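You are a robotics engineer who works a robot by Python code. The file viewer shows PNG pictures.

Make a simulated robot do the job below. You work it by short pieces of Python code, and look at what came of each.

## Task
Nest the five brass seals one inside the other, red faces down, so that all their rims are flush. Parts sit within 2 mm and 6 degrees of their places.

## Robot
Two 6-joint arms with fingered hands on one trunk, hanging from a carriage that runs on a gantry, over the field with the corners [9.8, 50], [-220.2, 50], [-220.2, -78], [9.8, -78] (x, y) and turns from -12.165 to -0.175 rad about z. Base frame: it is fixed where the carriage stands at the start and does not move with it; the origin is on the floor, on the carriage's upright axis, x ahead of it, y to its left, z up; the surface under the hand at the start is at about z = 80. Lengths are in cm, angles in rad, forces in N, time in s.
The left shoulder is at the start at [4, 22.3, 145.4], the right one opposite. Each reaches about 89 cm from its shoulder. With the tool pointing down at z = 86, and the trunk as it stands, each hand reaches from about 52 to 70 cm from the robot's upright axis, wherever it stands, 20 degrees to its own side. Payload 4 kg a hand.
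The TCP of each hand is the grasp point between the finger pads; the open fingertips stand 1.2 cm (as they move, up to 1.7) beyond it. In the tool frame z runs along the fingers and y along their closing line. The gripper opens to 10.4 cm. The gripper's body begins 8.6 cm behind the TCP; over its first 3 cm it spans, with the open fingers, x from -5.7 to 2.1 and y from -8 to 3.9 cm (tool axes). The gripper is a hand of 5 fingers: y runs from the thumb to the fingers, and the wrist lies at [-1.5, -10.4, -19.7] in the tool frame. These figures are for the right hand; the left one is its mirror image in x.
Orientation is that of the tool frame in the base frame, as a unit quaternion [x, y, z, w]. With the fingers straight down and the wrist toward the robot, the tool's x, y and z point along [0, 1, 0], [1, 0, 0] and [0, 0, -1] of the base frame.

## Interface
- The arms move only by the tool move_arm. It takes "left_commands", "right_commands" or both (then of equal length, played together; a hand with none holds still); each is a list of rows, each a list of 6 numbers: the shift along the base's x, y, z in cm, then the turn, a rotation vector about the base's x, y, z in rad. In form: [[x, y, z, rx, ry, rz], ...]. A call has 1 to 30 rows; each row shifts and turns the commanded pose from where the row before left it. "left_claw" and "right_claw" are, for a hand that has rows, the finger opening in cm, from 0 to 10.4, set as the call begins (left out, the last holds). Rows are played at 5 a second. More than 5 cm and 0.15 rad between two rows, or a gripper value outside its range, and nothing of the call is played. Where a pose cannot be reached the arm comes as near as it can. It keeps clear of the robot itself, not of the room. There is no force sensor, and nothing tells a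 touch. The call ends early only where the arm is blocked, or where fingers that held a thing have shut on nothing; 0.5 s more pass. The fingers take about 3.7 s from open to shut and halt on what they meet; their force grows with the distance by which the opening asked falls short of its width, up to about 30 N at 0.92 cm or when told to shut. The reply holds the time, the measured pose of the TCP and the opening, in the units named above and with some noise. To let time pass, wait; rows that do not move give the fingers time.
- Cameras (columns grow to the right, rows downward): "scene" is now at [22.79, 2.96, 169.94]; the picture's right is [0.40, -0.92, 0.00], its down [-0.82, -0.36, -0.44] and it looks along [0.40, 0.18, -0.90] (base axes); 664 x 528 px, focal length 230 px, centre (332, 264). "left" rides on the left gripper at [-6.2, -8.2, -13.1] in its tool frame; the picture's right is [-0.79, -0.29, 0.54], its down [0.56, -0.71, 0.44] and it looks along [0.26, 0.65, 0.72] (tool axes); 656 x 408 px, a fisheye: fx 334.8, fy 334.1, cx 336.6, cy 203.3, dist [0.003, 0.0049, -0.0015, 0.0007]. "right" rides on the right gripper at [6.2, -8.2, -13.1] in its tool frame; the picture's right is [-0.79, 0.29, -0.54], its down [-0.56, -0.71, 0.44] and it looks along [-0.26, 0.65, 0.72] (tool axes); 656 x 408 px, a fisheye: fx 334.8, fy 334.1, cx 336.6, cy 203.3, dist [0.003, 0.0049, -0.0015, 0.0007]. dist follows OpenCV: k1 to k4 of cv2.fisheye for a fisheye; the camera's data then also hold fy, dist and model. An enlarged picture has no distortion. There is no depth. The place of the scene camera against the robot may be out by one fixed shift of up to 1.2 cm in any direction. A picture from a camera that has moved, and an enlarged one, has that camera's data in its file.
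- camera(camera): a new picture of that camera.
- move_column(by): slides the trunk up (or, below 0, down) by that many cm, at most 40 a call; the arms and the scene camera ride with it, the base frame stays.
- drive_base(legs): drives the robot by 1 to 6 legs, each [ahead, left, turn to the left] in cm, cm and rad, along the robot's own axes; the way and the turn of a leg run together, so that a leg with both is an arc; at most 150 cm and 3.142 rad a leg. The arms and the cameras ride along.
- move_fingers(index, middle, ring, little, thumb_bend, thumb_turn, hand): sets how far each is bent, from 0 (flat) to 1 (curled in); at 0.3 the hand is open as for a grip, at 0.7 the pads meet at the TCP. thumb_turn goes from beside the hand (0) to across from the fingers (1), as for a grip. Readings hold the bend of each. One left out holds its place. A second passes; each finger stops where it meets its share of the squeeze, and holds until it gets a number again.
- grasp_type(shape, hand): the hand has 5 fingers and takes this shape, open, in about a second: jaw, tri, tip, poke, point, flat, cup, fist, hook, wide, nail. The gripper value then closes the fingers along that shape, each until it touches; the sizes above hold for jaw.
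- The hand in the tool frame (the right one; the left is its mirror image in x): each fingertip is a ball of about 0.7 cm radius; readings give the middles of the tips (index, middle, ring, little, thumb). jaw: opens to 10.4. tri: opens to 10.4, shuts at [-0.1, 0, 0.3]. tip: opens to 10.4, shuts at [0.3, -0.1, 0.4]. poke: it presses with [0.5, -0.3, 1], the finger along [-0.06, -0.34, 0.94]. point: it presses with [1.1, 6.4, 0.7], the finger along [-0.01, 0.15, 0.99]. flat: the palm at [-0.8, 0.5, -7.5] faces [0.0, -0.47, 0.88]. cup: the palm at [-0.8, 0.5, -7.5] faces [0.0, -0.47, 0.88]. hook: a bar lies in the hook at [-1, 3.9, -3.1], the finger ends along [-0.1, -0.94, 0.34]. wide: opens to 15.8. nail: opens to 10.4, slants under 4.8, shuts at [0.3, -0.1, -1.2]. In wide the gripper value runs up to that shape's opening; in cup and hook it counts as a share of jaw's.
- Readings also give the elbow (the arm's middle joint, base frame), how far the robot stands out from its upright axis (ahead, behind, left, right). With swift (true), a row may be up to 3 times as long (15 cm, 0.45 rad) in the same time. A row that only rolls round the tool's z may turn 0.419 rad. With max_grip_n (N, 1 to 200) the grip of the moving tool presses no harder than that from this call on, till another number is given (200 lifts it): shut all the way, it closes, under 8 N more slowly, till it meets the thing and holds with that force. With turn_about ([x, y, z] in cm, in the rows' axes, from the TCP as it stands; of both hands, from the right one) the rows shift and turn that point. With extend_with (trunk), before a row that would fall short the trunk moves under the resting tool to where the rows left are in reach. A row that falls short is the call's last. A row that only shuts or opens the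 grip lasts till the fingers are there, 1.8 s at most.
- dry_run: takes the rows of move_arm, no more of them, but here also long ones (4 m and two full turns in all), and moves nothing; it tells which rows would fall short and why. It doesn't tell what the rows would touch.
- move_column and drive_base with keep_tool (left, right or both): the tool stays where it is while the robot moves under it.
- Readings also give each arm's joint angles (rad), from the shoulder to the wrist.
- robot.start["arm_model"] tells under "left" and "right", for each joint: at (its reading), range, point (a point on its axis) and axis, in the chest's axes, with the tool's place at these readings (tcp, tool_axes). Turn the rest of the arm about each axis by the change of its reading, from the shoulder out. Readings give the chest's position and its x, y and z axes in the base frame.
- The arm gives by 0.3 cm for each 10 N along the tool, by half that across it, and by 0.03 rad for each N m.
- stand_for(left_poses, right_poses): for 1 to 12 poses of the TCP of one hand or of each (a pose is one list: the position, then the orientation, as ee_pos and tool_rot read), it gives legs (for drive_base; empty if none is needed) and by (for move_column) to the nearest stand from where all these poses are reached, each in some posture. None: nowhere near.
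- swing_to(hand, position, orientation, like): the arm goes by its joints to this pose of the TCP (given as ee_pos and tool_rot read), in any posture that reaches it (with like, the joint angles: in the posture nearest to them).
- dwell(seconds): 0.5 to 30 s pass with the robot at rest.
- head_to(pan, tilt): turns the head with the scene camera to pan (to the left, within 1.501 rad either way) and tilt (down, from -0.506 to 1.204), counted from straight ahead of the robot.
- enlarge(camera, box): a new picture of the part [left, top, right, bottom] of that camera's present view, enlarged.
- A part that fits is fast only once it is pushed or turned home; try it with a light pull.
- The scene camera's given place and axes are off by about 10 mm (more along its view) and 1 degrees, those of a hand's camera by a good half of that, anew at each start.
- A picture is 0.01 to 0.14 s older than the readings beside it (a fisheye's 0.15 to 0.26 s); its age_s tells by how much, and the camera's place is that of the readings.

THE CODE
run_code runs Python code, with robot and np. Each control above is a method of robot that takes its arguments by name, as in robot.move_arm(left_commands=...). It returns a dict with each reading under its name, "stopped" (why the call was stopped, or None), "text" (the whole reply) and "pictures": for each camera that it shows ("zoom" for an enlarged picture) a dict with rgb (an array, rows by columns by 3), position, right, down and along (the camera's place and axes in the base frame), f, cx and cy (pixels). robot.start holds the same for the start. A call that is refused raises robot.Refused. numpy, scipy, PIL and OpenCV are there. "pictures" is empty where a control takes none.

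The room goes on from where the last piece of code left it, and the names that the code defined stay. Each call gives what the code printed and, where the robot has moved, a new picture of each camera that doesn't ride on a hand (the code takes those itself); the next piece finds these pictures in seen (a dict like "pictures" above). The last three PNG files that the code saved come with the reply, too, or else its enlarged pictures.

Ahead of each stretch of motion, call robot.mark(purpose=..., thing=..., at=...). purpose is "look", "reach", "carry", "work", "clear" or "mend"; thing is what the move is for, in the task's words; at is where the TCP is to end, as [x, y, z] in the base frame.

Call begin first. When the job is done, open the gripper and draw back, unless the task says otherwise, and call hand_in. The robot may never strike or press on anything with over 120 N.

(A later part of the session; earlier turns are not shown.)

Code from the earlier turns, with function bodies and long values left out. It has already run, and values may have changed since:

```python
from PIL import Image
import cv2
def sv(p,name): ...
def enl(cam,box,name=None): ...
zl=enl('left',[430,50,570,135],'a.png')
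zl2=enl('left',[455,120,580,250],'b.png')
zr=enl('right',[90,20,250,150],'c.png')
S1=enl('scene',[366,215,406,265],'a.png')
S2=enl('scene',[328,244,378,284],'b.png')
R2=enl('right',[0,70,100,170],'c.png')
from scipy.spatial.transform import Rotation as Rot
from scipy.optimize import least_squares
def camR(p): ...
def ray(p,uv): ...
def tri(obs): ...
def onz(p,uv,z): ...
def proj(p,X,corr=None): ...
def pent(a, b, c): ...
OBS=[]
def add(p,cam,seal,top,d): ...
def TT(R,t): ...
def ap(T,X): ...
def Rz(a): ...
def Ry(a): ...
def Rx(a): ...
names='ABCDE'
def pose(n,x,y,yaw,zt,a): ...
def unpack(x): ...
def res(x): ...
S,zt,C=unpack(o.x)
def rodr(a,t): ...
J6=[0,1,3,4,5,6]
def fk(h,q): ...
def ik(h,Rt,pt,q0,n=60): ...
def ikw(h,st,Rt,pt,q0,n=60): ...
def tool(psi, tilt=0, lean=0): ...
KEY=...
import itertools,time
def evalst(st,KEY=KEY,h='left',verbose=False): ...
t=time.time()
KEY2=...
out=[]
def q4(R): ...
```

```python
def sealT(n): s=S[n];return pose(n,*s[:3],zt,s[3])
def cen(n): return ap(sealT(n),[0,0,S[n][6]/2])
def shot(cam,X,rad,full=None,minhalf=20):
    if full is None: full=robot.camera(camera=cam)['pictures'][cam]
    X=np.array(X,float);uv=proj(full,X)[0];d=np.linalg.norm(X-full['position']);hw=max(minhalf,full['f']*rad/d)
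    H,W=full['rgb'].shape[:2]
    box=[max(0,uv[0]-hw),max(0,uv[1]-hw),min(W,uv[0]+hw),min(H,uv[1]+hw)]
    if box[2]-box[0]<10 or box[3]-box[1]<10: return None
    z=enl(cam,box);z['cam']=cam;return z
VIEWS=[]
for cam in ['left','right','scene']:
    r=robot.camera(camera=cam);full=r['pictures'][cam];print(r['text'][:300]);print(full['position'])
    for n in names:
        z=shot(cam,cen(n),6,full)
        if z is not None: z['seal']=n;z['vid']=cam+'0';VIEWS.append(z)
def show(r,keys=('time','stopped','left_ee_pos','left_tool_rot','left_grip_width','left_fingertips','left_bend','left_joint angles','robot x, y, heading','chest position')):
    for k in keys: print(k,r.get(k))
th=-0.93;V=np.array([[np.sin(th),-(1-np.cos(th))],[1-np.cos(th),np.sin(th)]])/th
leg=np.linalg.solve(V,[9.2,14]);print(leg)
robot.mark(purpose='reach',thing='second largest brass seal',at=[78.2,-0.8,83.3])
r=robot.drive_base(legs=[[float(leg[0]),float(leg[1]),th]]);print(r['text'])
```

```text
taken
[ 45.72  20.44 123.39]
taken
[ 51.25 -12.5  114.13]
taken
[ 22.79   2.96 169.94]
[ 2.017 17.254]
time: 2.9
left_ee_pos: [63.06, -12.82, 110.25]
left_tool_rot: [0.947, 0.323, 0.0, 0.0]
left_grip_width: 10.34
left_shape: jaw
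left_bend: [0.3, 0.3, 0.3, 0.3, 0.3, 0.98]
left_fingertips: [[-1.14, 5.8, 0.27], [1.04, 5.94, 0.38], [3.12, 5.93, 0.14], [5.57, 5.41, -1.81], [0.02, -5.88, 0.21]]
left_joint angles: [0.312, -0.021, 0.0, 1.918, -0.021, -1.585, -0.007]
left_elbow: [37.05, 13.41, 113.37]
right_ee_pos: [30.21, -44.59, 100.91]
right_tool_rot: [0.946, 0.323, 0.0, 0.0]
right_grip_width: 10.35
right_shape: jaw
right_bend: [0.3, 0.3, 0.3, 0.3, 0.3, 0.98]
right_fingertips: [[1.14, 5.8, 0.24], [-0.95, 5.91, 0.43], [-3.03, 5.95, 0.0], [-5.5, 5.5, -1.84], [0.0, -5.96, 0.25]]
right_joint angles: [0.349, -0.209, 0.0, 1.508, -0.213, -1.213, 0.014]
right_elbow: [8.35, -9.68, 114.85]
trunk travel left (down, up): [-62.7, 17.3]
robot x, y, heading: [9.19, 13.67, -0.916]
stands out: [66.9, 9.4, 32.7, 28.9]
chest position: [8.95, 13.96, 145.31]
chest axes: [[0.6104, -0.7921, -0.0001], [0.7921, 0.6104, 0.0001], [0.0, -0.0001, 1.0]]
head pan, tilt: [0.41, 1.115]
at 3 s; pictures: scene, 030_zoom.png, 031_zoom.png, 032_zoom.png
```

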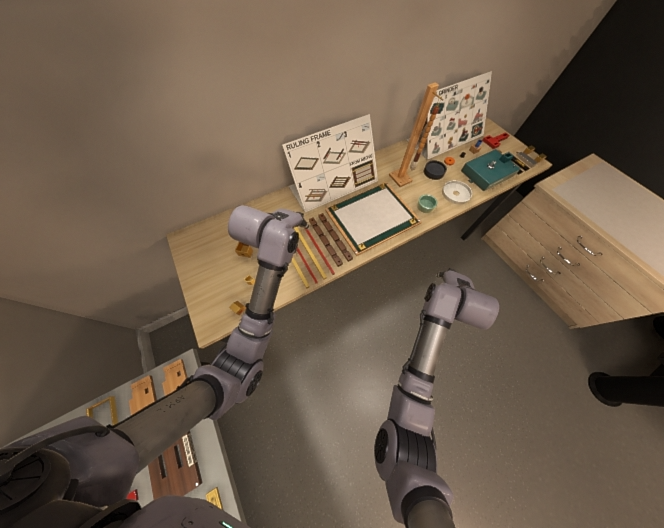

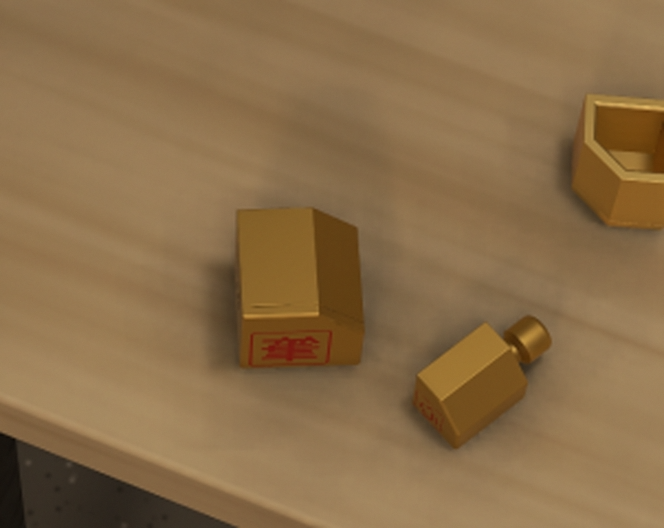

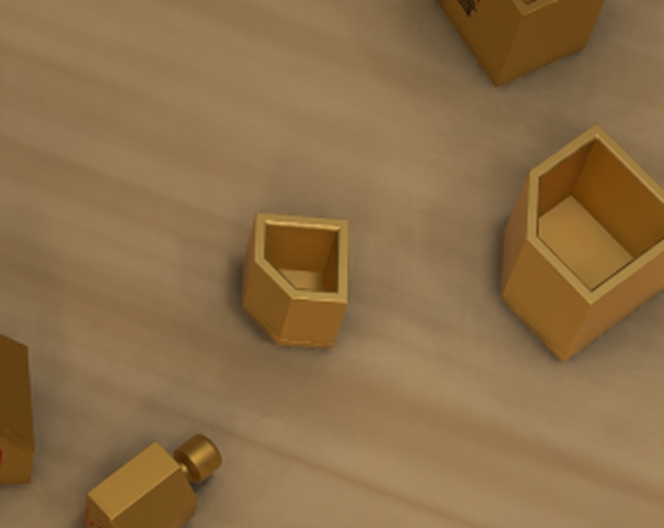

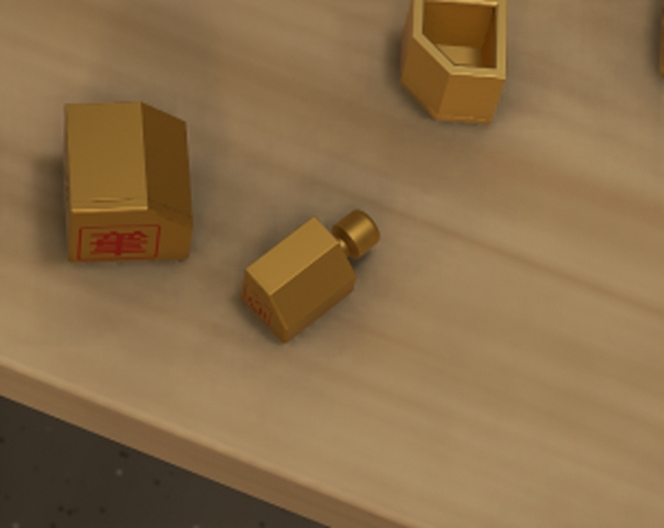

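```python
r=robot.move_column(by=-14)
r=robot.head_to(pan=0.8,tilt=1.05)
r=robot.grasp_type(shape='tri',hand='left');print(r['text']);last=r
full=robot.camera(camera='left')['pictures']['left'];sv(full,'a.png');print(full['position'])
fr=robot.camera(camera='right')['pictures']['right'];sv(fr,'b.png')
```

```text
time: 7.3
left_ee_pos: [63.1, -12.74, 96.28]
left_tool_rot: [0.947, 0.323, 0.0, 0.0]
left_grip_width: 10.35
left_shape: tri
left_bend: [0.3, 0.3, 0.92, 0.92, 0.3, 0.98]
left_fingertips: [[-1.14, 5.8, 0.27], [1.04, 5.94, 0.38], [2.58, -0.77, -5.13], [4.18, -1.1, -5.6], [0.02, -5.88, 0.21]]
left_joint angles: [0.311, -0.021, 0.0, 1.918, -0.019, -1.583, -0.007]
left_elbow: [36.67, 13.39, 99.41]
right_ee_pos: [30.38, -44.56, 86.97]
right_tool_rot: [0.946, 0.323, 0.0, 0.0]
right_grip_width: 10.35
right_shape: jaw
right_bend: [0.3, 0.3, 0.3, 0.3, 0.3, 0.98]
right_fingertips: [[1.14, 5.8, 0.24], [-0.95, 5.91, 0.43], [-3.03, 5.95, 0.0], [-5.5, 5.5, -1.84], [0.0, -5.96, 0.25]]
right_joint angles: [0.349, -0.209, 0.0, 1.51, -0.213, -1.213, 0.014]
right_elbow: [8.28, -9.65, 100.76]
trunk travel left (down, up): [-48.7, 31.3]
robot x, y, heading: [9.2, 13.68, -0.916]
stands out: [66.9, 9.4, 32.7, 28.9]
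chest position: [9.08, 14.06, 131.36]
chest axes: [[0.6101, -0.7923, 0.0], [0.7923, 0.6101, 0.0], [0.0, 0.0, 1.0]]
head pan, tilt: [0.798, 1.052]
[ 53.23  -9.83 109.35]
at 7 s; pictures: scene, a.png, b.png
```

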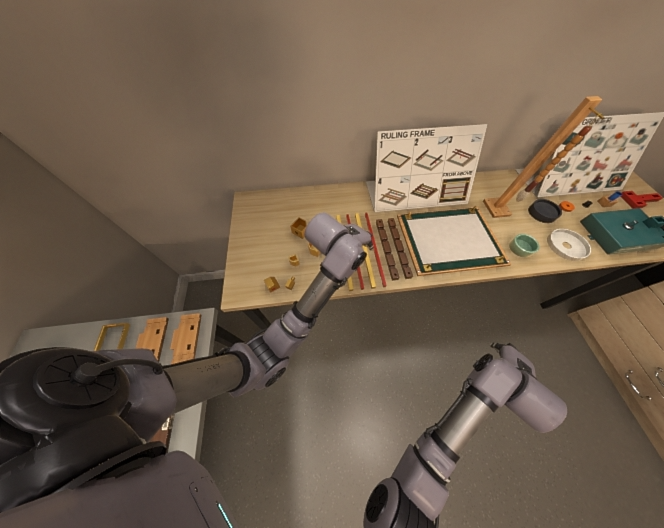

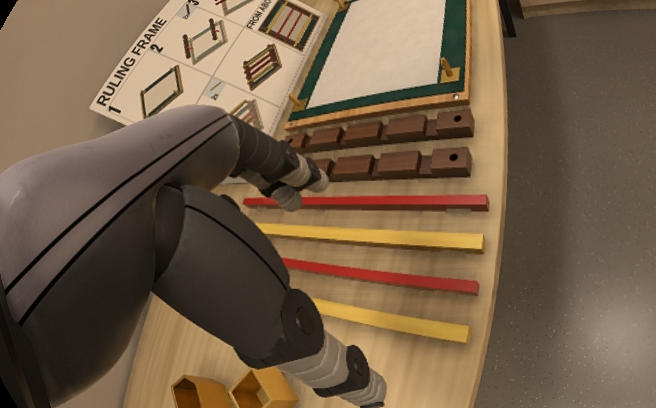

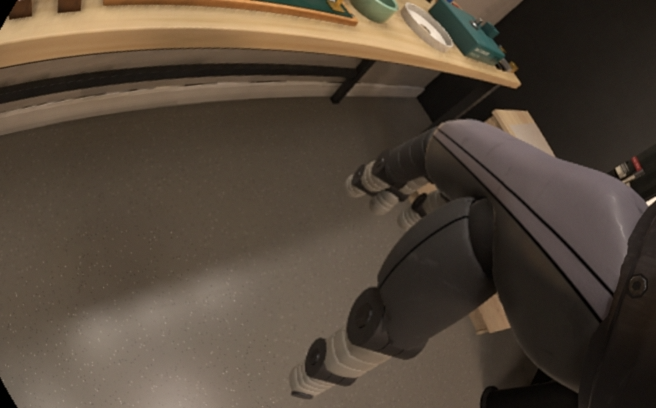

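```python
ST=(9.08,13.95,-0.9146,131.35)
def readT(r): return TT(Rot.from_quat(r['left_tool_rot']).as_matrix(),r['left_ee_pos'])
CMD=readT(last);CMD[:3,3]=[63.08,-12.78,96.28]
def rows_to(T0,Ts,step=2.5,astep=0.10,ease=True):
    # one flowing path through the waypoints
    W=[T0]+list(Ts);L=[0]
    for a,b in zip(W[:-1],W[1:]):
        L.append(L[-1]+max(np.linalg.norm(b[:3,3]-a[:3,3])/step,Rot.from_matrix(b[:3,:3]@a[:3,:3].T).magnitude()/astep,1e-6))
    n=max(1,int(np.ceil(L[-1]*(1.12 if ease else 1)-1e-6)))
    w=np.ones(n)
    if ease and n>=5: w[0]=w[-1]=.55;w[-2]=.85
    ss=np.cumsum(w)/w.sum()*L[-1];P=[T0]
    for s in ss:
        i=min(np.searchsorted(L,s-1e-9)-1,len(W)-2);i=max(i,0);u=min(1,(s-L[i])/(L[i+1]-L[i]));a,b=W[i],W[i+1]
        P.append(TT(Rot.from_rotvec(u*Rot.from_matrix(b[:3,:3]@a[:3,:3].T).as_rotvec()).as_matrix()@a[:3,:3],a[:3,3]+u*(b[:3,3]-a[:3,3])))
    return [list(map(float,np.r_[b[:3,3]-a[:3,3],Rot.from_matrix(b[:3,:3]@a[:3,:3].T).as_rotvec()])) for a,b in zip(P[:-1],P[1:])],P
def check(Ts,**k):
    rows,P=rows_to(CMD,Ts,**k);q=np.array(last['left_joint angles'])[J6];mx=0;mm=9;ee=0;sm=99
    for T in P[1:]:
        q2,e,s,_,m=ikw('left',ST,T[:3,:3],T[:3,3],q);mx=max(mx,np.abs(q2-q).max());q=q2;mm=min(mm,m);ee=max(ee,e);sm=min(sm,s)
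    print('rows',len(rows),'err %.2f margin %.2f maxdq %.2f smin %.1f'%(ee,mm,mx,sm),q);return ee<0.1
def go(Ts,claw=None,grip=None,hold=0,**k):
    global CMD,last
    rows,P=rows_to(CMD,Ts,**k);rows+=[[0.]*6]*hold
    assert check(Ts,**k)
    for i in range(0,len(rows),30):
        kw=dict(left_commands=rows[i:i+30])
        if claw is not None and i==0: kw['left_claw']=claw
        if grip is not None and i==0: kw['max_grip_n']=grip
        last=robot.move_arm(**kw)
        if last['stopped']: print('STOPPED',last['text']);CMD=readT(last);return last
    CMD=P[-1];rep();return last
def rep():
    T=readT(last)
    print('t',last['time'],'pos',T[:3,3],'dpos',T[:3,3]-CMD[:3,3],'drot',np.degrees(Rot.from_matrix(T[:3,:3]@CMD[:3,:3].T).as_rotvec()),'w',last['left_grip_width'],'tips',[last['left_fingertips'][i] for i in (0,1,4)],'chest',last['chest position'],'q',last['left_joint angles'])
Tgt=TT(tool(-120),[78.2,-0.8,89.5])
rows,_=rows_to(CMD,[Tgt]);print(robot.dry_run(left_commands=rows)['text'])
r=go([Tgt],claw=6.8);print(r['text'][:200],r['pictures'].keys())
full=robot.camera(camera='left')['pictures']['left'];sv(full,'a.png');print(full['position'])
```

```text
every row is in reach
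left fingertips at the last pose, as now bent (base frame): [[74.3, -5.1, 89.2], [76.1, -6.3, 89.1], [80.8, -1.4, 94.6], [82.4, -1.8, 95.1], [81.2, 4.4, 89.3]]
rows 14 err 0.00 margin 0.36 maxdq 0.15 smin 5.9 [ 0.594  0.598  1.108  1.137 -1.649 -1.348]
t 10.6 pos [78.1  -0.73 89.63] dpos [-0.1   0.07  0.13] drot [-0.192  0.17  -0.128] w 6.83 tips [[-0.88, 4.05, 0.42], [0.98, 4.12, 0.45], [0.01, -4.13, 0.28]] chest [9.09, 14.07, 131.36] q [0.59, 0.602, 0.0, 1.11, 1.148, -1.649, -1.351]
time: 10.6
left_ee_pos: [78.1, -0.73, 89.63]
left_tool_rot: [0.966, -0.26, -0.001, 0.002]
left_grip_width: 6.83
left_shape: tri
left_bend: [0.44, 0.44, 0.95, 0.96, 0.43, 0.99]
left_fingertips: [[-0.88 dict_keys([])
[ 76.99   9.67 102.54]
at 11 s; pictures: scene, a.png
```

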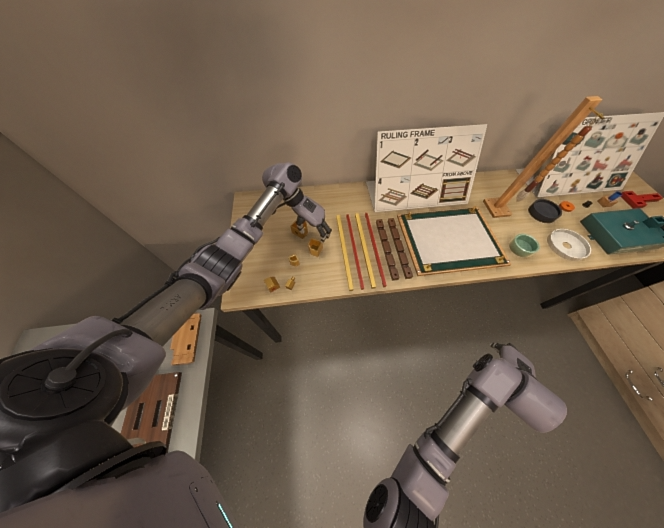

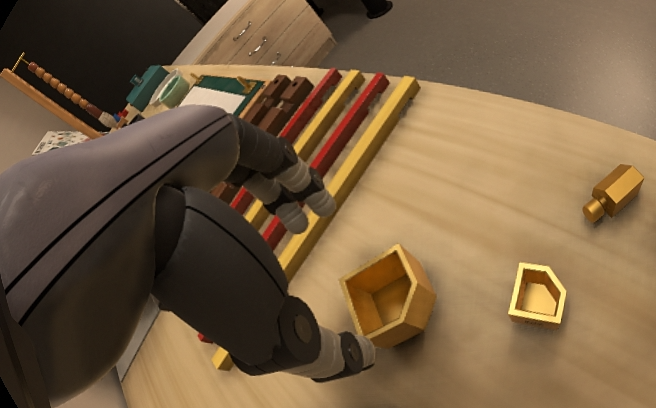

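```python
fs=robot.camera(camera='scene')['pictures']['scene']
for n in names:
    z=shot('scene',cen(n),6,fs);z['seal']=n;z['vid']='scene1';VIEWS.append(z)
for n,f in zip('BDE','abc'):
    z=shot('left',cen(n),{'B':4.5,'D':3.5,'E':3.5}[n],full);z['seal']=n;z['vid']='left1';VIEWS.append(z);sv(z,f+'.png');print(z['f'],z['cx'],z['cy'],z['position'])
CAMT=TT(np.array([[-0.7889,-0.2886,0.5427],[0.5582,-0.7061,0.4359],[0.2574,0.6467,0.718]]).T,[-6.2,-8.2,-13.1])
print(ap(CMD,CAMT[:3,3]), CMD[:3,:3].T@camR(full))
Rf,pf,_,_=fk('left',np.array(last['left_joint angles'])[J6]);print(Rz(ST[2])@pf+[ST[0],ST[1],ST[3]])
```

```text
1478.7 14.7 -168.0 [ 76.99   9.67 102.54]
1187.0 -570.8 -108.3 [ 76.99   9.67 102.54]
1109.0 -915.3 401.6 [ 76.99   9.67 102.54]
[ 76.931   9.401 102.6  ] [[-0.788  0.56   0.256]
 [-0.287 -0.702  0.652]
 [ 0.545  0.44   0.714]]
[78.123 -0.697 89.474]
at 11 s; pictures: a.png, b.png, c.png
```

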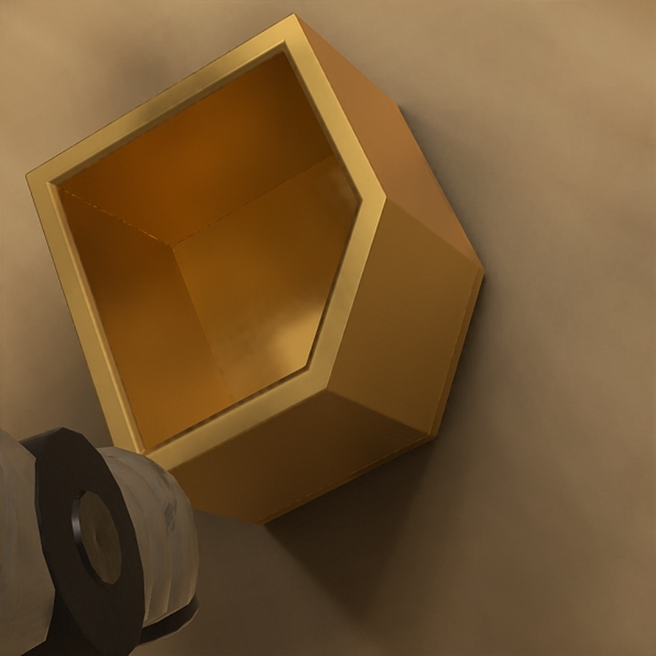

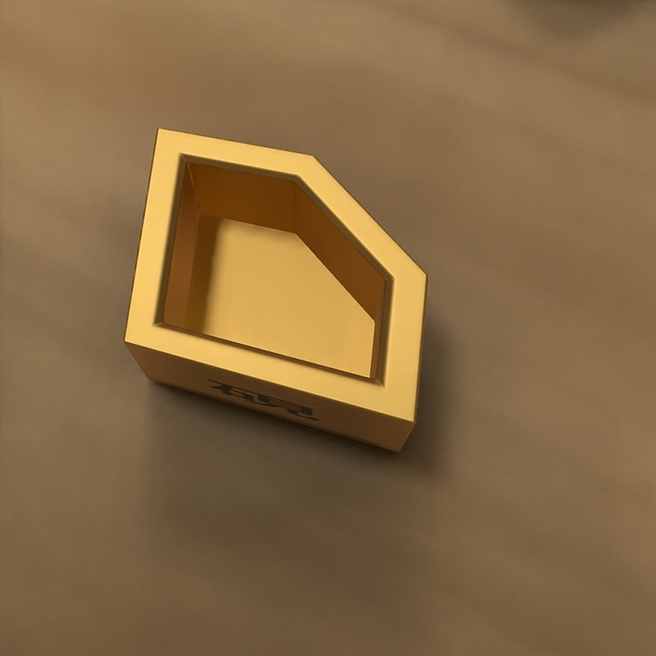

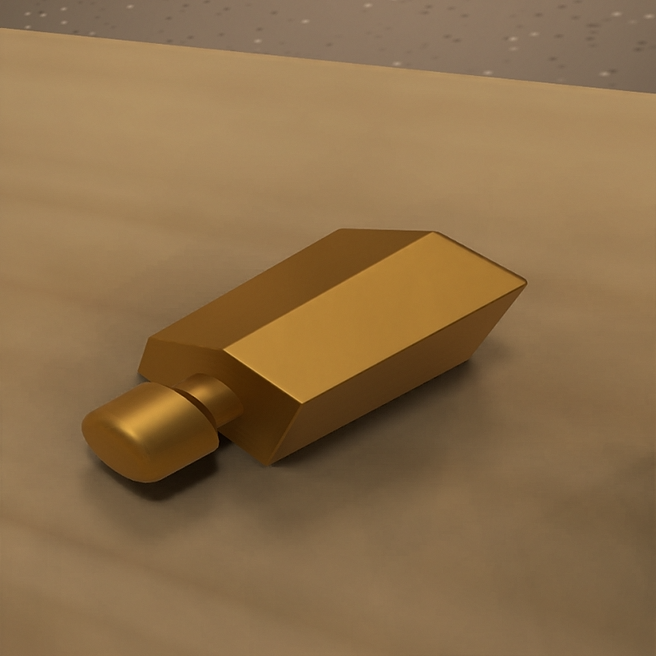

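```python
from scipy.ndimage import map_coordinates,gaussian_filter
vB,vD,vE=VIEWS[-3:]
for p,v in [(S1,'scene0'),(S2,'scene0'),(zl,'left0'),(zl2,'left0'),(zr,'right0'),(R2,'right0')]: p['vid']=v;p['cam']=v[:-1]
add(vB,'l','B',1,{0:(25,176),1:(294,13),2:(386,196),3:(327,388)});add(vB,'l','B',0,{2:(485,272),3:(437,437)})
add(vD,'l','D',1,{0:(124,341),1:(414,422),2:(427,275),3:(314,155),4:(158,128)});add(vD,'l','D',0,{1:(399,453),0:(148,381)})
add(vE,'l','E',1,{0:(271,465),1:(303,403),2:(224,349),3:(148,337),4:(138,375)});add(vE,'l','E',0,{1:(529,281),2:(437,231),3:(342,228),0:(470,358)})
DIM={n:np.array([S[n][3:5].mean(),S[n][5],S[n][6]]) for n in names}
POS={n:S[n][:3].copy() for n in names}
CC={'scene':C['s'].copy(),'left':C['l'].copy(),'right':C['r'].copy()}
VC={};WALL=0.3
def sealT(n,POS_=None,zt_=None,DIM_=None):
    return pose(n,*(POS_ or POS)[n],zt if zt_ is None else zt_,(DIM_ or DIM)[n][0])
def cen(n): return ap(sealT(n),[0,0,DIM[n][2]/2])
def verts(d,wall):
    a,c,h=d;P=pent(a,a,c);Q=pent(a-2*wall,a-2*wall,c-wall*0.586)
    return np.r_[np.c_[P,np.zeros(5)],np.c_[P,np.full(5,h)],np.c_[Q,np.full(5,h)]]
NRM=np.array([[0,-1,0],[1,0,0],[.7071,.7071,0],[0,1,0],[-1,0,0]])
def vis_edges(n,T,campos,bottom=True,sides=True,inner=True):
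    V=verts(DIM[n],WALL);c=ap(np.linalg.inv(T),campos)
    def cosv(nrm,P): d=c-P;return nrm@d/np.linalg.norm(d)
    fs=[cosv(NRM[i],V[i]) for i in range(5)];ft=cosv(np.array([0,0,1]),V[5]);fb=cosv(np.array([0,0,-1]),V[0]);E=[]
    ok=lambda a,b:(max(a,b)>0.05) and not (0<min(a,b)<0.05)
    for i in range(5):
        j=(i+1)%5
        if ok(fs[i],ft):E.append((5+i,5+j))
        if bottom and ok(fs[i],fb):E.append((i,j))
        if sides and ok(fs[i],fs[i-1]):E.append((i,5+i))
        if inner and n!='E' and ft>0.15:E.append((10+i,10+j))
    return E
def corr_of(p): return CC[p['cam']]+VC.get(p.get('vid'),0)
def find_edges(p,n,T,rng,ns=10,corr=None,mask=None,**kw):
    if 'g' not in p: p['g']=gaussian_filter(p['rgb'].astype(float),(0.9,0.9,0))
    g=p['g'];H,W=g.shape[:2];corr=corr_of(p) if corr is None else corr
    V=ap(T,verts(DIM[n],WALL));U=proj(p,V,corr);out=[]
    ts=np.arange(-rng-1,rng+1.01,0.5)
    for i,j in vis_edges(n,T,p['position'],**kw):
        d=U[j]-U[i];L=np.linalg.norm(d)
        if L<12: continue
        d/=L;nn=np.array([-d[1],d[0]])
        for u in np.linspace(.12,.88,max(3,min(ns,int(L/8)))):
            c=U[i]+u*L*d
            if not(rng+5<c[0]<W-rng-5 and rng+5<c[1]<H-rng-5):continue
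            if mask is not None and mask[int(c[1]),int(c[0])]:continue
            Q=c[None,None]+ts[:,None,None]*nn+np.arange(-3,4)[None,:,None]*d-0.5
            pr=np.stack([map_coordinates(g[...,k],[Q[...,1],Q[...,0]],order=1).mean(1) for k in range(3)],1)
            gr=np.linalg.norm(pr[2:]-pr[:-2],axis=1);t2=ts[1:-1]
            k=np.argmax(gr*np.exp(-.5*(t2/(rng*.9))**2))
            while 0<k<len(gr)-1 and max(gr[k-1],gr[k+1])>gr[k]: k+=1 if gr[k+1]>gr[k-1] else -1
            if k==0 or k==len(gr)-1 or gr[k]<2.5:continue
            off=.5*(gr[k-1]-gr[k+1])/(gr[k-1]-2*gr[k]+gr[k+1]-1e-9)
            out.append((i,j,*(c+(t2[k]+.5*off)*nn)))
    return np.array(out).reshape(-1,4)
def edge_res(p,V,M,corr):
    U=proj(p,V,corr);i=M[:,0].astype(int);j=M[:,1].astype(int);d=U[j]-U[i];d/=np.linalg.norm(d,axis=1)[:,None]
    e=M[:,2:]-U[i];w=np.where((i<5)&(j<5),0.4,1.0)
    return w*(e[:,1]*d[:,0]-e[:,0]*d[:,1])
def bundle(mode,rng=4,views=None):
    global zt,WALL
    views=views or VIEWS
    vids=sorted({p['vid'] for p in views})
    x0=np.r_[np.concatenate([np.r_[POS[n],DIM[n]] for n in names]),zt,WALL,CC['scene'],CC['left'],CC['right'],np.concatenate([VC.get(v,np.zeros(6)) for v in vids])]
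    def up(x): return {n:x[6*i:6*i+3] for i,n in enumerate(names)},{n:x[6*i+3:6*i+6] for i,n in enumerate(names)},x[30],x[31],{c:x[32+6*i:38+6*i] for i,c in enumerate(['scene','left','right'])},{v:x[50+6*i:56+6*i] for i,v in enumerate(vids)}
    if mode=='e': MM=[(p,find_edges(p,p['seal'],sealT(p['seal']),rng,mask=p.get('mask'),inner=p['cam']!='scene')) for p in views]
    def res(x):
        P_,D_,z_,w_,C_,V_=up(x);r=[];Vs={n:ap(sealT(n,P_,z_,D_),verts(D_[n],w_)) for n in names}
        if mode=='p':
            for p,cam,n,v,top,uv in OBS: r.append(proj(p,Vs[n][v+5*top],C_[p['cam']]+V_[p['vid']])[0]-uv-.5)
        else:
            for p,M in MM:
                if len(M): r.append(edge_res(p,Vs[p['seal']],M,C_[p['cam']]+V_[p['vid']]))
        r=np.concatenate(r);r=np.sign(r)*np.sqrt(np.log1p(r**2))*(0.7 if mode=='e' else 1);r=[r,[(w_-.3)/.1]]
        for c,sp,sr in [('scene',1.0,.012),('left',.4,.007),('right',.4,.007)]: r+=[C_[c][:3]/sp,C_[c][3:]/sr]
        for v in vids: r+=[V_[v][:3]/.1,V_[v][3:]/.002]
        return np.concatenate(r)
    o=least_squares(res,x0,x_scale='jac',max_nfev=30);P_,D_,zt,WALL,C_,V_=up(o.x);POS.update(P_);DIM.update(D_);CC.update(C_);VC.update(V_)
    print(mode,'n',len(o.fun),'rms',np.sqrt(np.mean(o.fun**2)));return o
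def pr():
    for n in names: print(n,POS[n][:2],round(np.degrees(POS[n][2]),2),DIM[n])
    print('zt',zt,'wall',WALL);print(CC);print(VC)
def overlay(p,items,name=None,corr=None,**kw):
    im=np.ascontiguousarray(p['rgb']).astype(np.uint8).copy()
    for n,T in items:
        U=proj(p,ap(T,verts(DIM[n],WALL)),corr_of(p) if corr is None else corr)-.5
        for i,j in vis_edges(n,T,p['position'],**kw): cv2.line(im,tuple(int(v) for v in U[i]*16),tuple(int(v) for v in U[j]*16),(0,255,255),1,cv2.LINE_AA,4)
    if name: Image.fromarray(im).save(name)
    return im
o=bundle('p');pr()
def sheet(ps,name):
    ims=[cv2.resize(overlay(p,[(p['seal'],sealT(p['seal']))])[:,:],(400,400),interpolation=cv2.INTER_AREA) for p in ps]
    while len(ims)%4: ims.append(ims[0]*0)
    Image.fromarray(np.vstack([np.hstack(ims[i:i+4]) for i in range(0,len(ims),4)])).save(name)
sheet(VIEWS[-8:],'a.png')
```

```text
p n 335 rms 0.8971603424079929
A [88.092  3.813] -130.79 [5.656 2.055 4.601]
B [78.056 -0.891] 60.0 [4.783 1.783 4.167]
C [62.918 14.698] 25.01 [3.918 1.517 3.751]
D [73.201  7.352] 107.49 [3.042 1.258 3.369]
E [62.65   9.967] -28.38 [2.163 1.009 2.947]
zt 79.3137759074983 wall 0.3
{'scene': array([ 1.069, -0.718,  0.645, -0.   ,  0.005,  0.008]), 'left': array([ 0.041,  0.092,  0.605, -0.002,  0.006, -0.016]), 'right': array([ 0.059,  0.027, -0.723, -0.01 , -0.008,  0.002])}
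{'left0': array([-0.013, -0.011,  0.005,  0.001,  0.002,  0.003]), 'left1': array([ 0.016,  0.017,  0.033, -0.001, -0.001, -0.005]), 'right0': array([ 0.004,  0.002, -0.045, -0.001, -0.001,  0.   ]), 'scene0': array([ 0.011, -0.007,  0.006, -0.   ,  0.   ,  0.   ]), 'scene1': array([0., 0., 0., 0., 0., 0.])}
at 11 s; pictures: a.png
```

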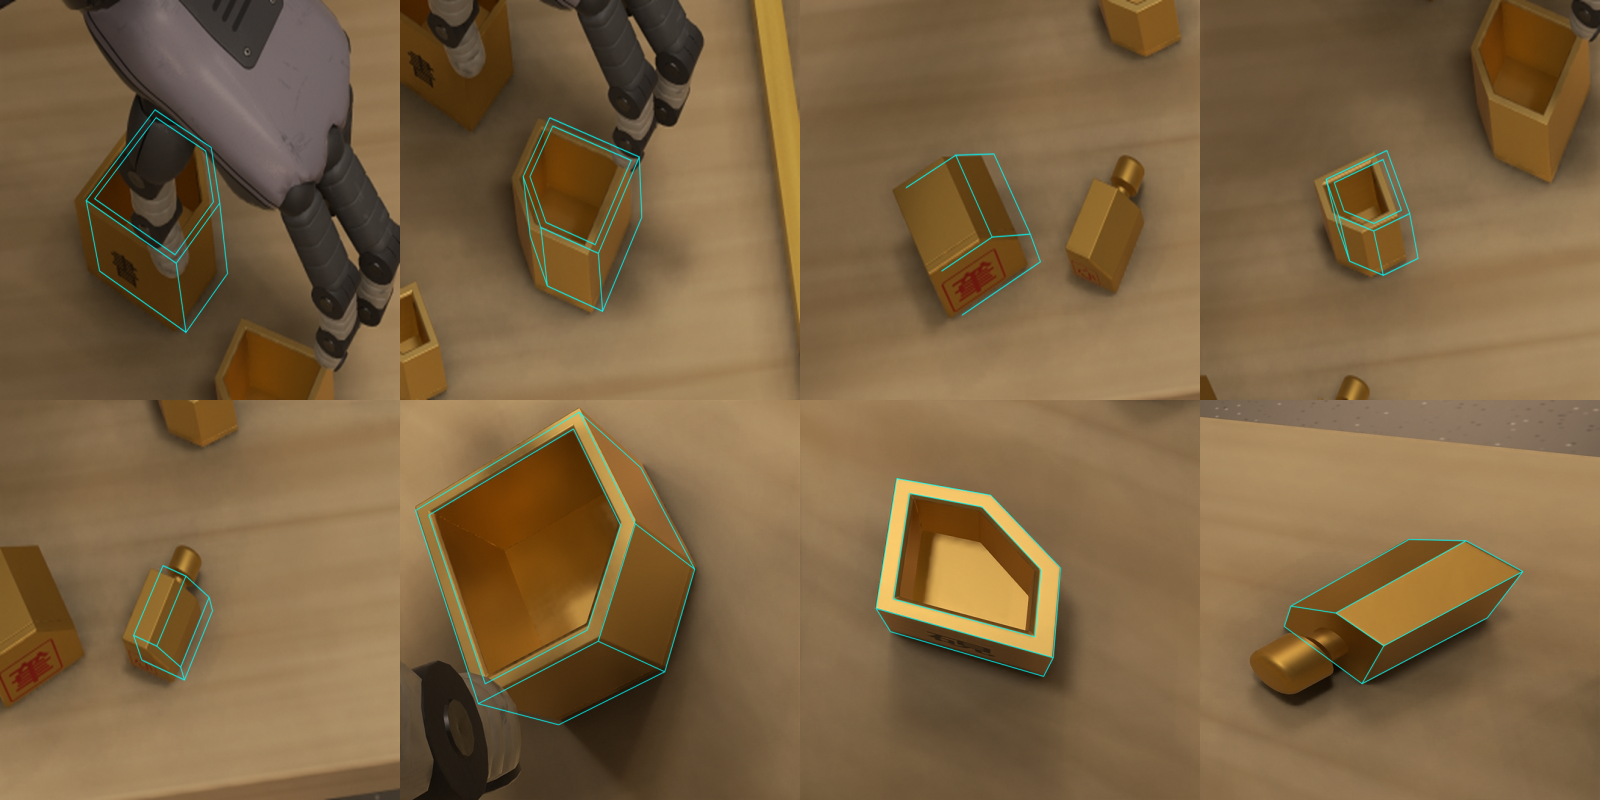

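```python
def gmask(p,thr=.33,dil=9):
    g=gaussian_filter(p['rgb'].astype(float),(1.5,1.5,0));sat=1-g.min(2)/(g.max(2)+1e-6)
    m=cv2.morphologyEx(((sat<thr)&(g.max(2)<215)).astype(np.uint8),cv2.MORPH_OPEN,np.ones((5,5)))
    return cv2.dilate(m,np.ones((dil*2+1,dil*2+1)))>0
sA,sB,sC,sD,sE=VIEWS[-8:-3]
k=lambda u,v:(u*664/400,v*528/400)
add(sA,'s','A',1,{0:k(76,201)});add(sA,'s','A',0,{1:k(175,331)});add(sC,'s','C',1,{1:k(93,188)});add(sC,'s','C',0,{4:k(230,262)});add(sD,'s','D',1,{1:k(115,180)});add(sB,'s','B',1,{1:k(139,118)})
o=bundle('p')
for p in VIEWS: p['mask']=gmask(p)
for rng in (5,3,2.5): o=bundle('e',rng)
pr();print(np.sqrt(np.diag(np.linalg.inv(o.jac.T@o.jac)))[[0,1,3,30,38,39,40,41,42,43]])
def tips_overlay(p,r,T=None,im=None,rad=.7):
    im=np.ascontiguousarray(p['rgb']).astype(np.uint8).copy() if im is None else im
    T=toolT(p) if T is None else T
    for i in (0,1,4):
        X=ap(T,r['left_fingertips'][i]);d=X-p['position'];d/=np.linalg.norm(d);a=np.cross(d,[0,0,1.]);a/=np.linalg.norm(a);b=np.cross(d,a)
        t=np.linspace(0,6.283,40);U=proj(p,X+rad*(np.outer(np.cos(t),a)+np.outer(np.sin(t),b)),CC[p['cam']] if p['cam']=='left' else corr_of(p))
        cv2.polylines(im,[((U-.5)*16).astype(np.int32)],True,(0,255,0),1,cv2.LINE_AA,4)
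    return im
u,s_,vt=np.linalg.svd(CAMT[:3,:3]);CAMT[:3,:3]=u@vt
def toolT(p): return TT(camR(p),p['position'])@np.linalg.inv(CAMT)
z1=shot('left',ap(CMD,[0,4,0]),3,full);z2=shot('left',ap(CMD,[0,-4.1,0]),2,full);z3=shot('scene',CMD[:3,3],7,fs);z3['vid']='scene1'
Image.fromarray(np.hstack([tips_overlay(z1,last),tips_overlay(z2,last)])).save('a.png');Image.fromarray(tips_overlay(z3,last,T=TT(CMD[:3,:3],[78.15,-.7,89.5]))).save('b.png')
```

```text
p n 347 rms 0.894756429176204
e n 2418 rms 0.38825321749405844
e n 2471 rms 0.32824332729030314
e n 2463 rms 0.3245332742862571
A [87.729  3.818] -130.59 [5.619 2.005 4.539]
B [77.776 -0.83 ] 60.17 [4.752 1.757 4.157]
C [62.852 14.581] 25.1 [3.885 1.507 3.723]
D [73.007  7.334] 107.6 [3.015 1.248 3.329]
E [62.563  9.874] -27.87 [2.152 0.997 2.927]
zt 79.67248227165202 wall 0.3080998731913331
{'scene': array([ 0.66 , -1.242,  1.443, -0.006,  0.012,  0.006]), 'left': array([ 0.103, -0.218,  0.585, -0.006,  0.006, -0.015]), 'right': array([-0.109, -0.07 , -0.716, -0.009, -0.007,  0.001])}
{'left0': array([ 0.006, -0.018,  0.036,  0.002,  0.003,  0.007]), 'left1': array([ 0.   ,  0.004,  0.   , -0.003, -0.002, -0.008]), 'right0': array([-0.007, -0.004, -0.045, -0.001, -0.001,  0.   ]), 'scene0': array([-0.055, -0.007, -0.023, -0.   , -0.001,  0.001]), 'scene1': array([ 0.061, -0.005,  0.037,  0.   ,  0.001, -0.   ])}
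[0.174 0.152 0.028 0.334 0.179 0.173 0.213 0.003 0.002 0.003]
at 11 s; pictures: a.png, b.png
```

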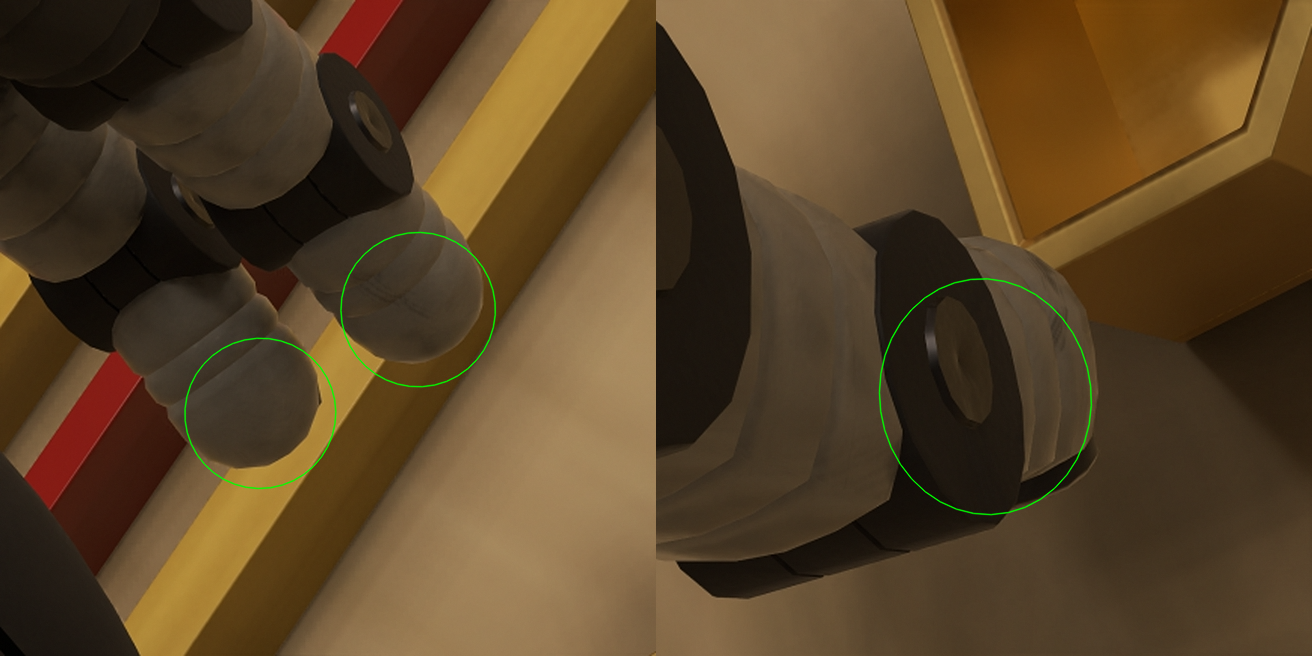

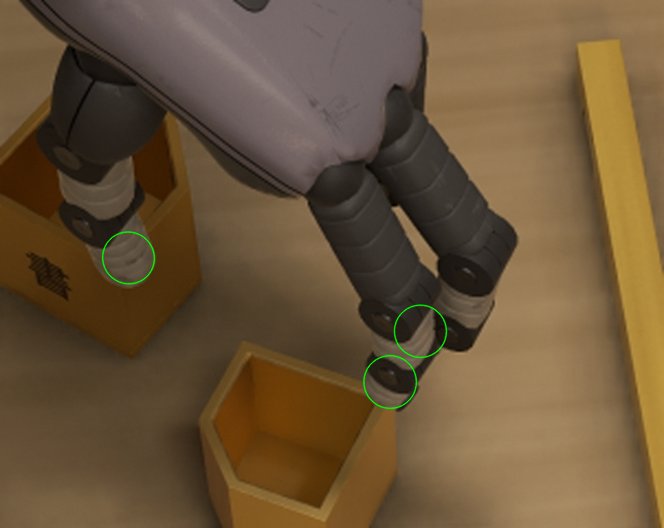

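```python
TIPOBS=[(z1,ap(toolT(z1),last['left_fingertips'][0]),(416,297),4.,False),(z1,ap(toolT(z1),last['left_fingertips'][1]),(252,402),4.,False),
 (z3,ap(TT(CMD[:3,:3],[78.15,-.7,89.5]),last['left_fingertips'][4]),(128,260),4.,True),(z3,ap(TT(CMD[:3,:3],[78.15,-.7,89.5]),last['left_fingertips'][0]),(389,385),4.,True)]
import inspect
def bundle(mode,rng=4,views=None):
    global zt,WALL
    views=views or VIEWS
    vids=sorted({p['vid'] for p in views})
    x0=np.r_[np.concatenate([np.r_[POS[n],DIM[n]] for n in names]),zt,WALL,CC['scene'],CC['left'],CC['right'],np.concatenate([VC.get(v,np.zeros(6)) for v in vids])]
    def up(x): return {n:x[6*i:6*i+3] for i,n in enumerate(names)},{n:x[6*i+3:6*i+6] for i,n in enumerate(names)},x[30],x[31],{c:x[32+6*i:38+6*i] for i,c in enumerate(['scene','left','right'])},{v:x[50+6*i:56+6*i] for i,v in enumerate(vids)}
    MM=[(p,p['M'] if 'M' in p else find_edges(p,p['seal'],sealT(p['seal']),rng,mask=p.get('mask'),inner=p['cam']!='scene')) for p in views]
    def res(x):
        P_,D_,z_,w_,C_,V_=up(x);r=[];Vs={n:ap(sealT(n,P_,z_,D_),verts(D_[n],w_)) for n in names}
        for p,M in MM:
            if len(M): r.append(edge_res(p,Vs[p['seal']],M,C_[p['cam']]+V_[p['vid']]))
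        r=np.concatenate(r);r=np.sign(r)*np.sqrt(np.log1p(r**2))*0.7;r=[r,[(w_-.3)/.1,(z_-80)/.5]]
        for p,X,uv,sg,usev in TIPOBS: r.append((proj(p,X,C_[p['cam']]+(V_[p['vid']] if usev else 0))[0]-uv)/sg)
        for c,sp,sr in [('scene',1.0,.012),('left',.4,.007),('right',.4,.007)]: r+=[C_[c][:3]/sp/[1,1,1.5],C_[c][3:]/sr]
        for v in vids: r+=[V_[v][:3]/.1,V_[v][3:]/.004]
        return np.concatenate(r)
    o=least_squares(res,x0,x_scale='jac',max_nfev=30);P_,D_,zt,WALL,C_,V_=up(o.x);POS.update(P_);DIM.update(D_);CC.update(C_);VC.update(V_)
    print(mode,'n',len(o.fun),'rms',np.sqrt(np.mean(o.fun**2)));return o
o=bundle('e',2.5);pr()
TB=sealT('B');g=ap(TB,[0,-.25,DIM['B'][2]-.4]);print(g)
robot.mark(purpose='reach',thing='second largest brass seal',at=g.tolist())
r=go([TT(tool(np.degrees(POS['B'][2])-180),g)],step=1.3)
full=robot.camera(camera='left')['pictures']['left'];fs=robot.camera(camera='scene')['pictures']['scene']
z=shot('left',cen('B')+[0,0,1],5.5,full);z['vid']='left2';z['seal']='B';zB=z
overlay(z,[('B',sealT('B'))],'a.png');z=shot('scene',cen('B'),6,fs);sv(z,'b.png')
```

```text
e n 2469 rms 0.3059115726260984
A [87.809  3.82 ] -130.56 [5.628 2.007 4.545]
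B [77.848 -0.841] 60.21 [4.761 1.76  4.159]
C [62.887 14.587] 25.13 [3.891 1.51  3.729]
D [73.064  7.334] 107.64 [3.02  1.25  3.332]
E [62.601  9.871] -27.84 [2.155 0.999 2.931]
zt 79.56231181086967 wall 0.3086015405543259
{'scene': array([ 0.663, -1.263,  1.414, -0.006,  0.012,  0.005]), 'left': array([ 0.146, -0.122,  0.646, -0.007,  0.006, -0.014]), 'right': array([-0.088, -0.049, -0.67 , -0.007, -0.006,  0.001])}
{'left0': array([-0.022, -0.092,  0.02 ,  0.003,  0.003,  0.005]), 'left1': array([-0.031, -0.   , -0.02 , -0.003, -0.003, -0.009]), 'right0': array([-0.006, -0.003, -0.019, -0.002, -0.002,  0.   ]), 'scene0': array([-0.04 , -0.004, -0.037, -0.001, -0.001,  0.001]), 'scene1': array([ 0.046, -0.008,  0.044, -0.   ,  0.002, -0.   ])}
[78.065 -0.965 83.322]
rows 6 err 0.02 margin 0.37 maxdq 0.05 smin 4.4 [ 0.636  0.532  0.872  1.065 -1.541 -1.516]
t 12.2 pos [78.2  -0.93 83.42] dpos [0.135 0.035 0.098] drot [-0.192  0.17  -0.231] w 6.83 tips [[-0.88, 4.05, 0.42], [0.98, 4.12, 0.45], [0.01, -4.13, 0.28]] chest [9.09, 14.05, 131.36] q [0.642, 0.534, 0.0, 0.86, 1.068, -1.543, -1.525]
at 12 s; pictures: scene, a.png, b.png
```

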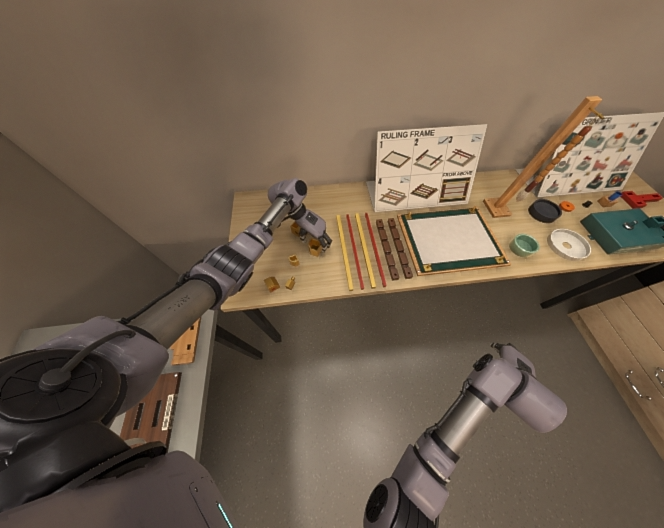

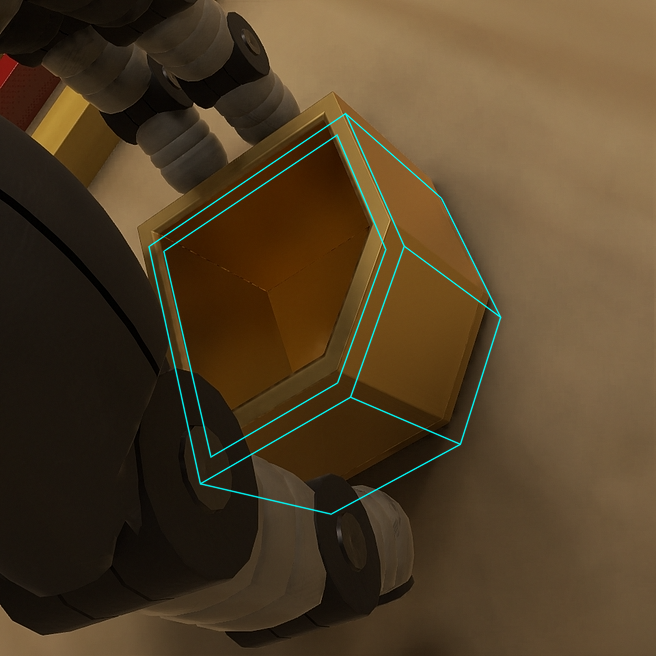

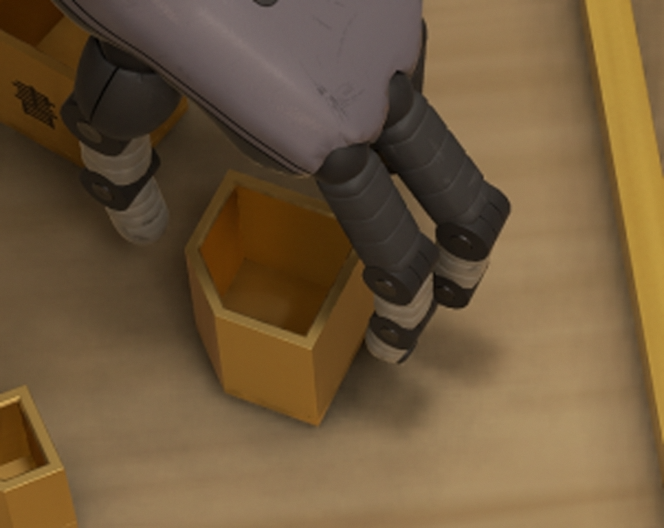

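```python
def fkT(r):
    R,p,_,_=fk('left',np.array(r['left_joint angles'])[J6]);Rc=Rz(ST[2]);return TT(Rc@R,Rc@p+[ST[0],ST[1],ST[3]])
def dT(a,b): return np.r_[a[:3,3]-b[:3,3],np.degrees(Rot.from_matrix(a[:3,:3]@b[:3,:3].T).as_rotvec())]
print('cam',dT(toolT(full),CMD),'read',dT(readT(last),CMD),'fk',dT(fkT(last),CMD),sep='\n')
def pert(T,x): return TT(Rot.from_rotvec(x[3:]).as_matrix()@T[:3,:3],T[:3,3]+x[:3])
def fit_pts(p,n,T0,pts,dof=range(6)):
    V=verts(DIM[n],WALL);dof=list(dof)
    def ex(x): y=np.zeros(6);y[dof]=x;return y
    o=least_squares(lambda x:np.concatenate([proj(p,ap(pert(T0,ex(x)),V[i]),corr_of(p))[0]-np.array(uv)-.5 for i,uv in pts.items()]+[x*.01]),np.zeros(len(dof)))
    return pert(T0,ex(o.x))
def fit_edges(ps,n,T0,rngs=(6,3,2.5),dof=range(6),verbose=True,**kw):
    V=verts(DIM[n],WALL);dof=list(dof);ps=ps if isinstance(ps,list) else [ps]
    def ex(x): y=np.zeros(6);y[dof]=x;return y
    for rng in rngs:
        MM=[(p,find_edges(p,n,T0,rng,ns=16,mask=p.get('mask'),**kw)) for p in ps]
        o=least_squares(lambda x:np.concatenate([edge_res(p,ap(pert(T0,ex(x)),V),M,corr_of(p)) for p,M in MM if len(M)]+[x*.3]),np.zeros(len(dof)),loss='cauchy',f_scale=max(.7,rng/4))
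        T0=pert(T0,ex(o.x))
    if verbose: print('fit',n,'pts',len(o.fun),'med',np.median(np.abs(o.fun)).round(2),'inl',np.mean(np.abs(o.fun)<1).round(2),'sd',np.sqrt(np.diag(np.linalg.pinv(o.jac.T@o.jac))))
    return T0
zB['mask']=gmask(zB)
T=fit_pts(zB,'B',sealT('B'),{5:(137,228),6:(333,91),7:(391,220),8:(337,371),3:(447,424),2:(488,299)})
T=fit_edges(zB,'B',T);print(dT(T,sealT('B')))
H=np.linalg.inv(toolT(zB))@T;print(H,ap(H,[0,0,DIM['B'][2]]))
im=overlay(zB,[('B',T)]);im[zB['mask']]//=2;Image.fromarray(im).save('a.png')
```

```text
cam
[ 0.058  0.124  0.145 -0.168  0.12  -0.26 ]
read
[ 0.135  0.035  0.098 -0.192  0.17  -0.231]
fk
[ 0.042  0.11   0.002 -0.103  0.164 -0.168]
fit B pts 61 med 0.32 inl 0.8 sd [0.046 0.031 0.124 0.023 0.005 0.011]
[  -0.229    1.718    3.938   37.796 -139.047   82.418]
[[-0.861  0.226  0.455 -1.297]
 [ 0.23  -0.626  0.745 -1.234]
 [ 0.453  0.747  0.487 -0.037]
 [ 0.     0.     0.     1.   ]] [0.598 1.865 1.989]
at 12 s; pictures: a.png
```

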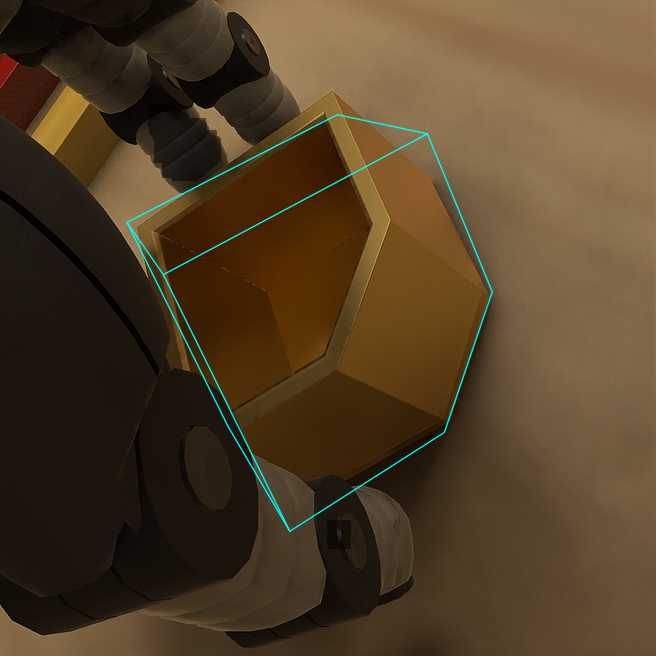

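```python
def gmask(p,thr=.52,dil=5):
    g=gaussian_filter(p['rgb'].astype(float),(1.5,1.5,0));sat=1-g.min(2)/(g.max(2)+1e-6)
    m=cv2.morphologyEx((((sat>thr)&(g.max(2)>25))|(g.max(2)>200)).astype(np.uint8),cv2.MORPH_OPEN,np.ones((3,3)))
    return ~(cv2.dilate(m,np.ones((dil*2+1,dil*2+1)))>0)
zB['mask']=gmask(zB)
T=fit_pts(zB,'B',sealT('B'),{5:(137,228),9:(333,91),8:(391,220),7:(337,371),2:(447,424),3:(488,299)})
T=fit_edges(zB,'B',T);print(dT(T,sealT('B')))
H=np.linalg.inv(toolT(zB))@T;print(H,ap(H,[0,0,DIM['B'][2]]))
im=overlay(zB,[('B',T)]);im[zB['mask']]//=2;Image.fromarray(im).save('a.png')
zB['M']=find_edges(zB,'B',T,2.5,mask=zB['mask']);VIEWS.append(zB)
def init_vc(p,n,T):
    # per-view correction that explains the fitted pose T of the resting seal n
    c=corr_of(p);Cn=TT(camR(p),p['position']);Ct=Cn@TT(Rot.from_rotvec(c[3:]).as_matrix(),c[:3])
    D=np.linalg.inv(Cn)@sealT(n)@np.linalg.inv(T)@Ct
    VC[p['vid']]=np.r_[D[:3,3],Rot.from_matrix(D[:3,:3]).as_rotvec()]-CC[p['cam']]
init_vc(zB,'B',T);print(VC['left2'])
o=bundle('e',2.5);pr()
```

```text
fit B pts 234 med 0.12 inl 0.96 sd [0.006 0.014 0.014 0.002 0.002 0.002]
[-0.209 -0.259  0.317 -0.015 -0.113  0.403]
[[-0.012 -1.    -0.002 -0.288]
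 [-1.     0.012  0.004  0.454]
 [-0.004  0.002 -1.     3.59 ]
 [ 0.     0.     0.     1.   ]] [-0.297  0.472 -0.57 ]
[0.17  0.484 0.011 0.005 0.004 0.004]
e n 2616 rms 0.3093877340759197
A [87.624  3.807] -130.53 [5.608 2.    4.531]
B [77.7   -0.842] 60.27 [4.744 1.755 4.147]
C [62.783 14.527] 25.15 [3.878 1.505 3.716]
D [72.93   7.303] 107.67 [3.01  1.246 3.32 ]
E [62.5    9.826] -27.82 [2.148 0.996 2.921]
zt 79.8147289165235 wall 0.30704499111131817
{'scene': array([ 0.7  , -1.277,  1.444, -0.006,  0.011,  0.005]), 'left': array([ 0.157, -0.13 ,  0.539, -0.007,  0.006, -0.014]), 'right': array([-0.051, -0.084, -0.802, -0.007, -0.006,  0.   ])}
{'left0': array([-0.015, -0.133,  0.004,  0.003,  0.003,  0.004]), 'left1': array([-0.073, -0.186, -0.007, -0.002, -0.004, -0.01 ]), 'right0': array([-0.003, -0.005, -0.022, -0.002, -0.002,  0.   ]), 'scene0': array([-0.034, -0.003, -0.024, -0.001, -0.001,  0.001]), 'scene1': array([ 0.041, -0.009,  0.031,  0.   ,  0.002, -0.   ]), 'left2': array([0.113, 0.192, 0.004, 0.   , 0.003, 0.002])}
at 12 s; pictures: a.png
```

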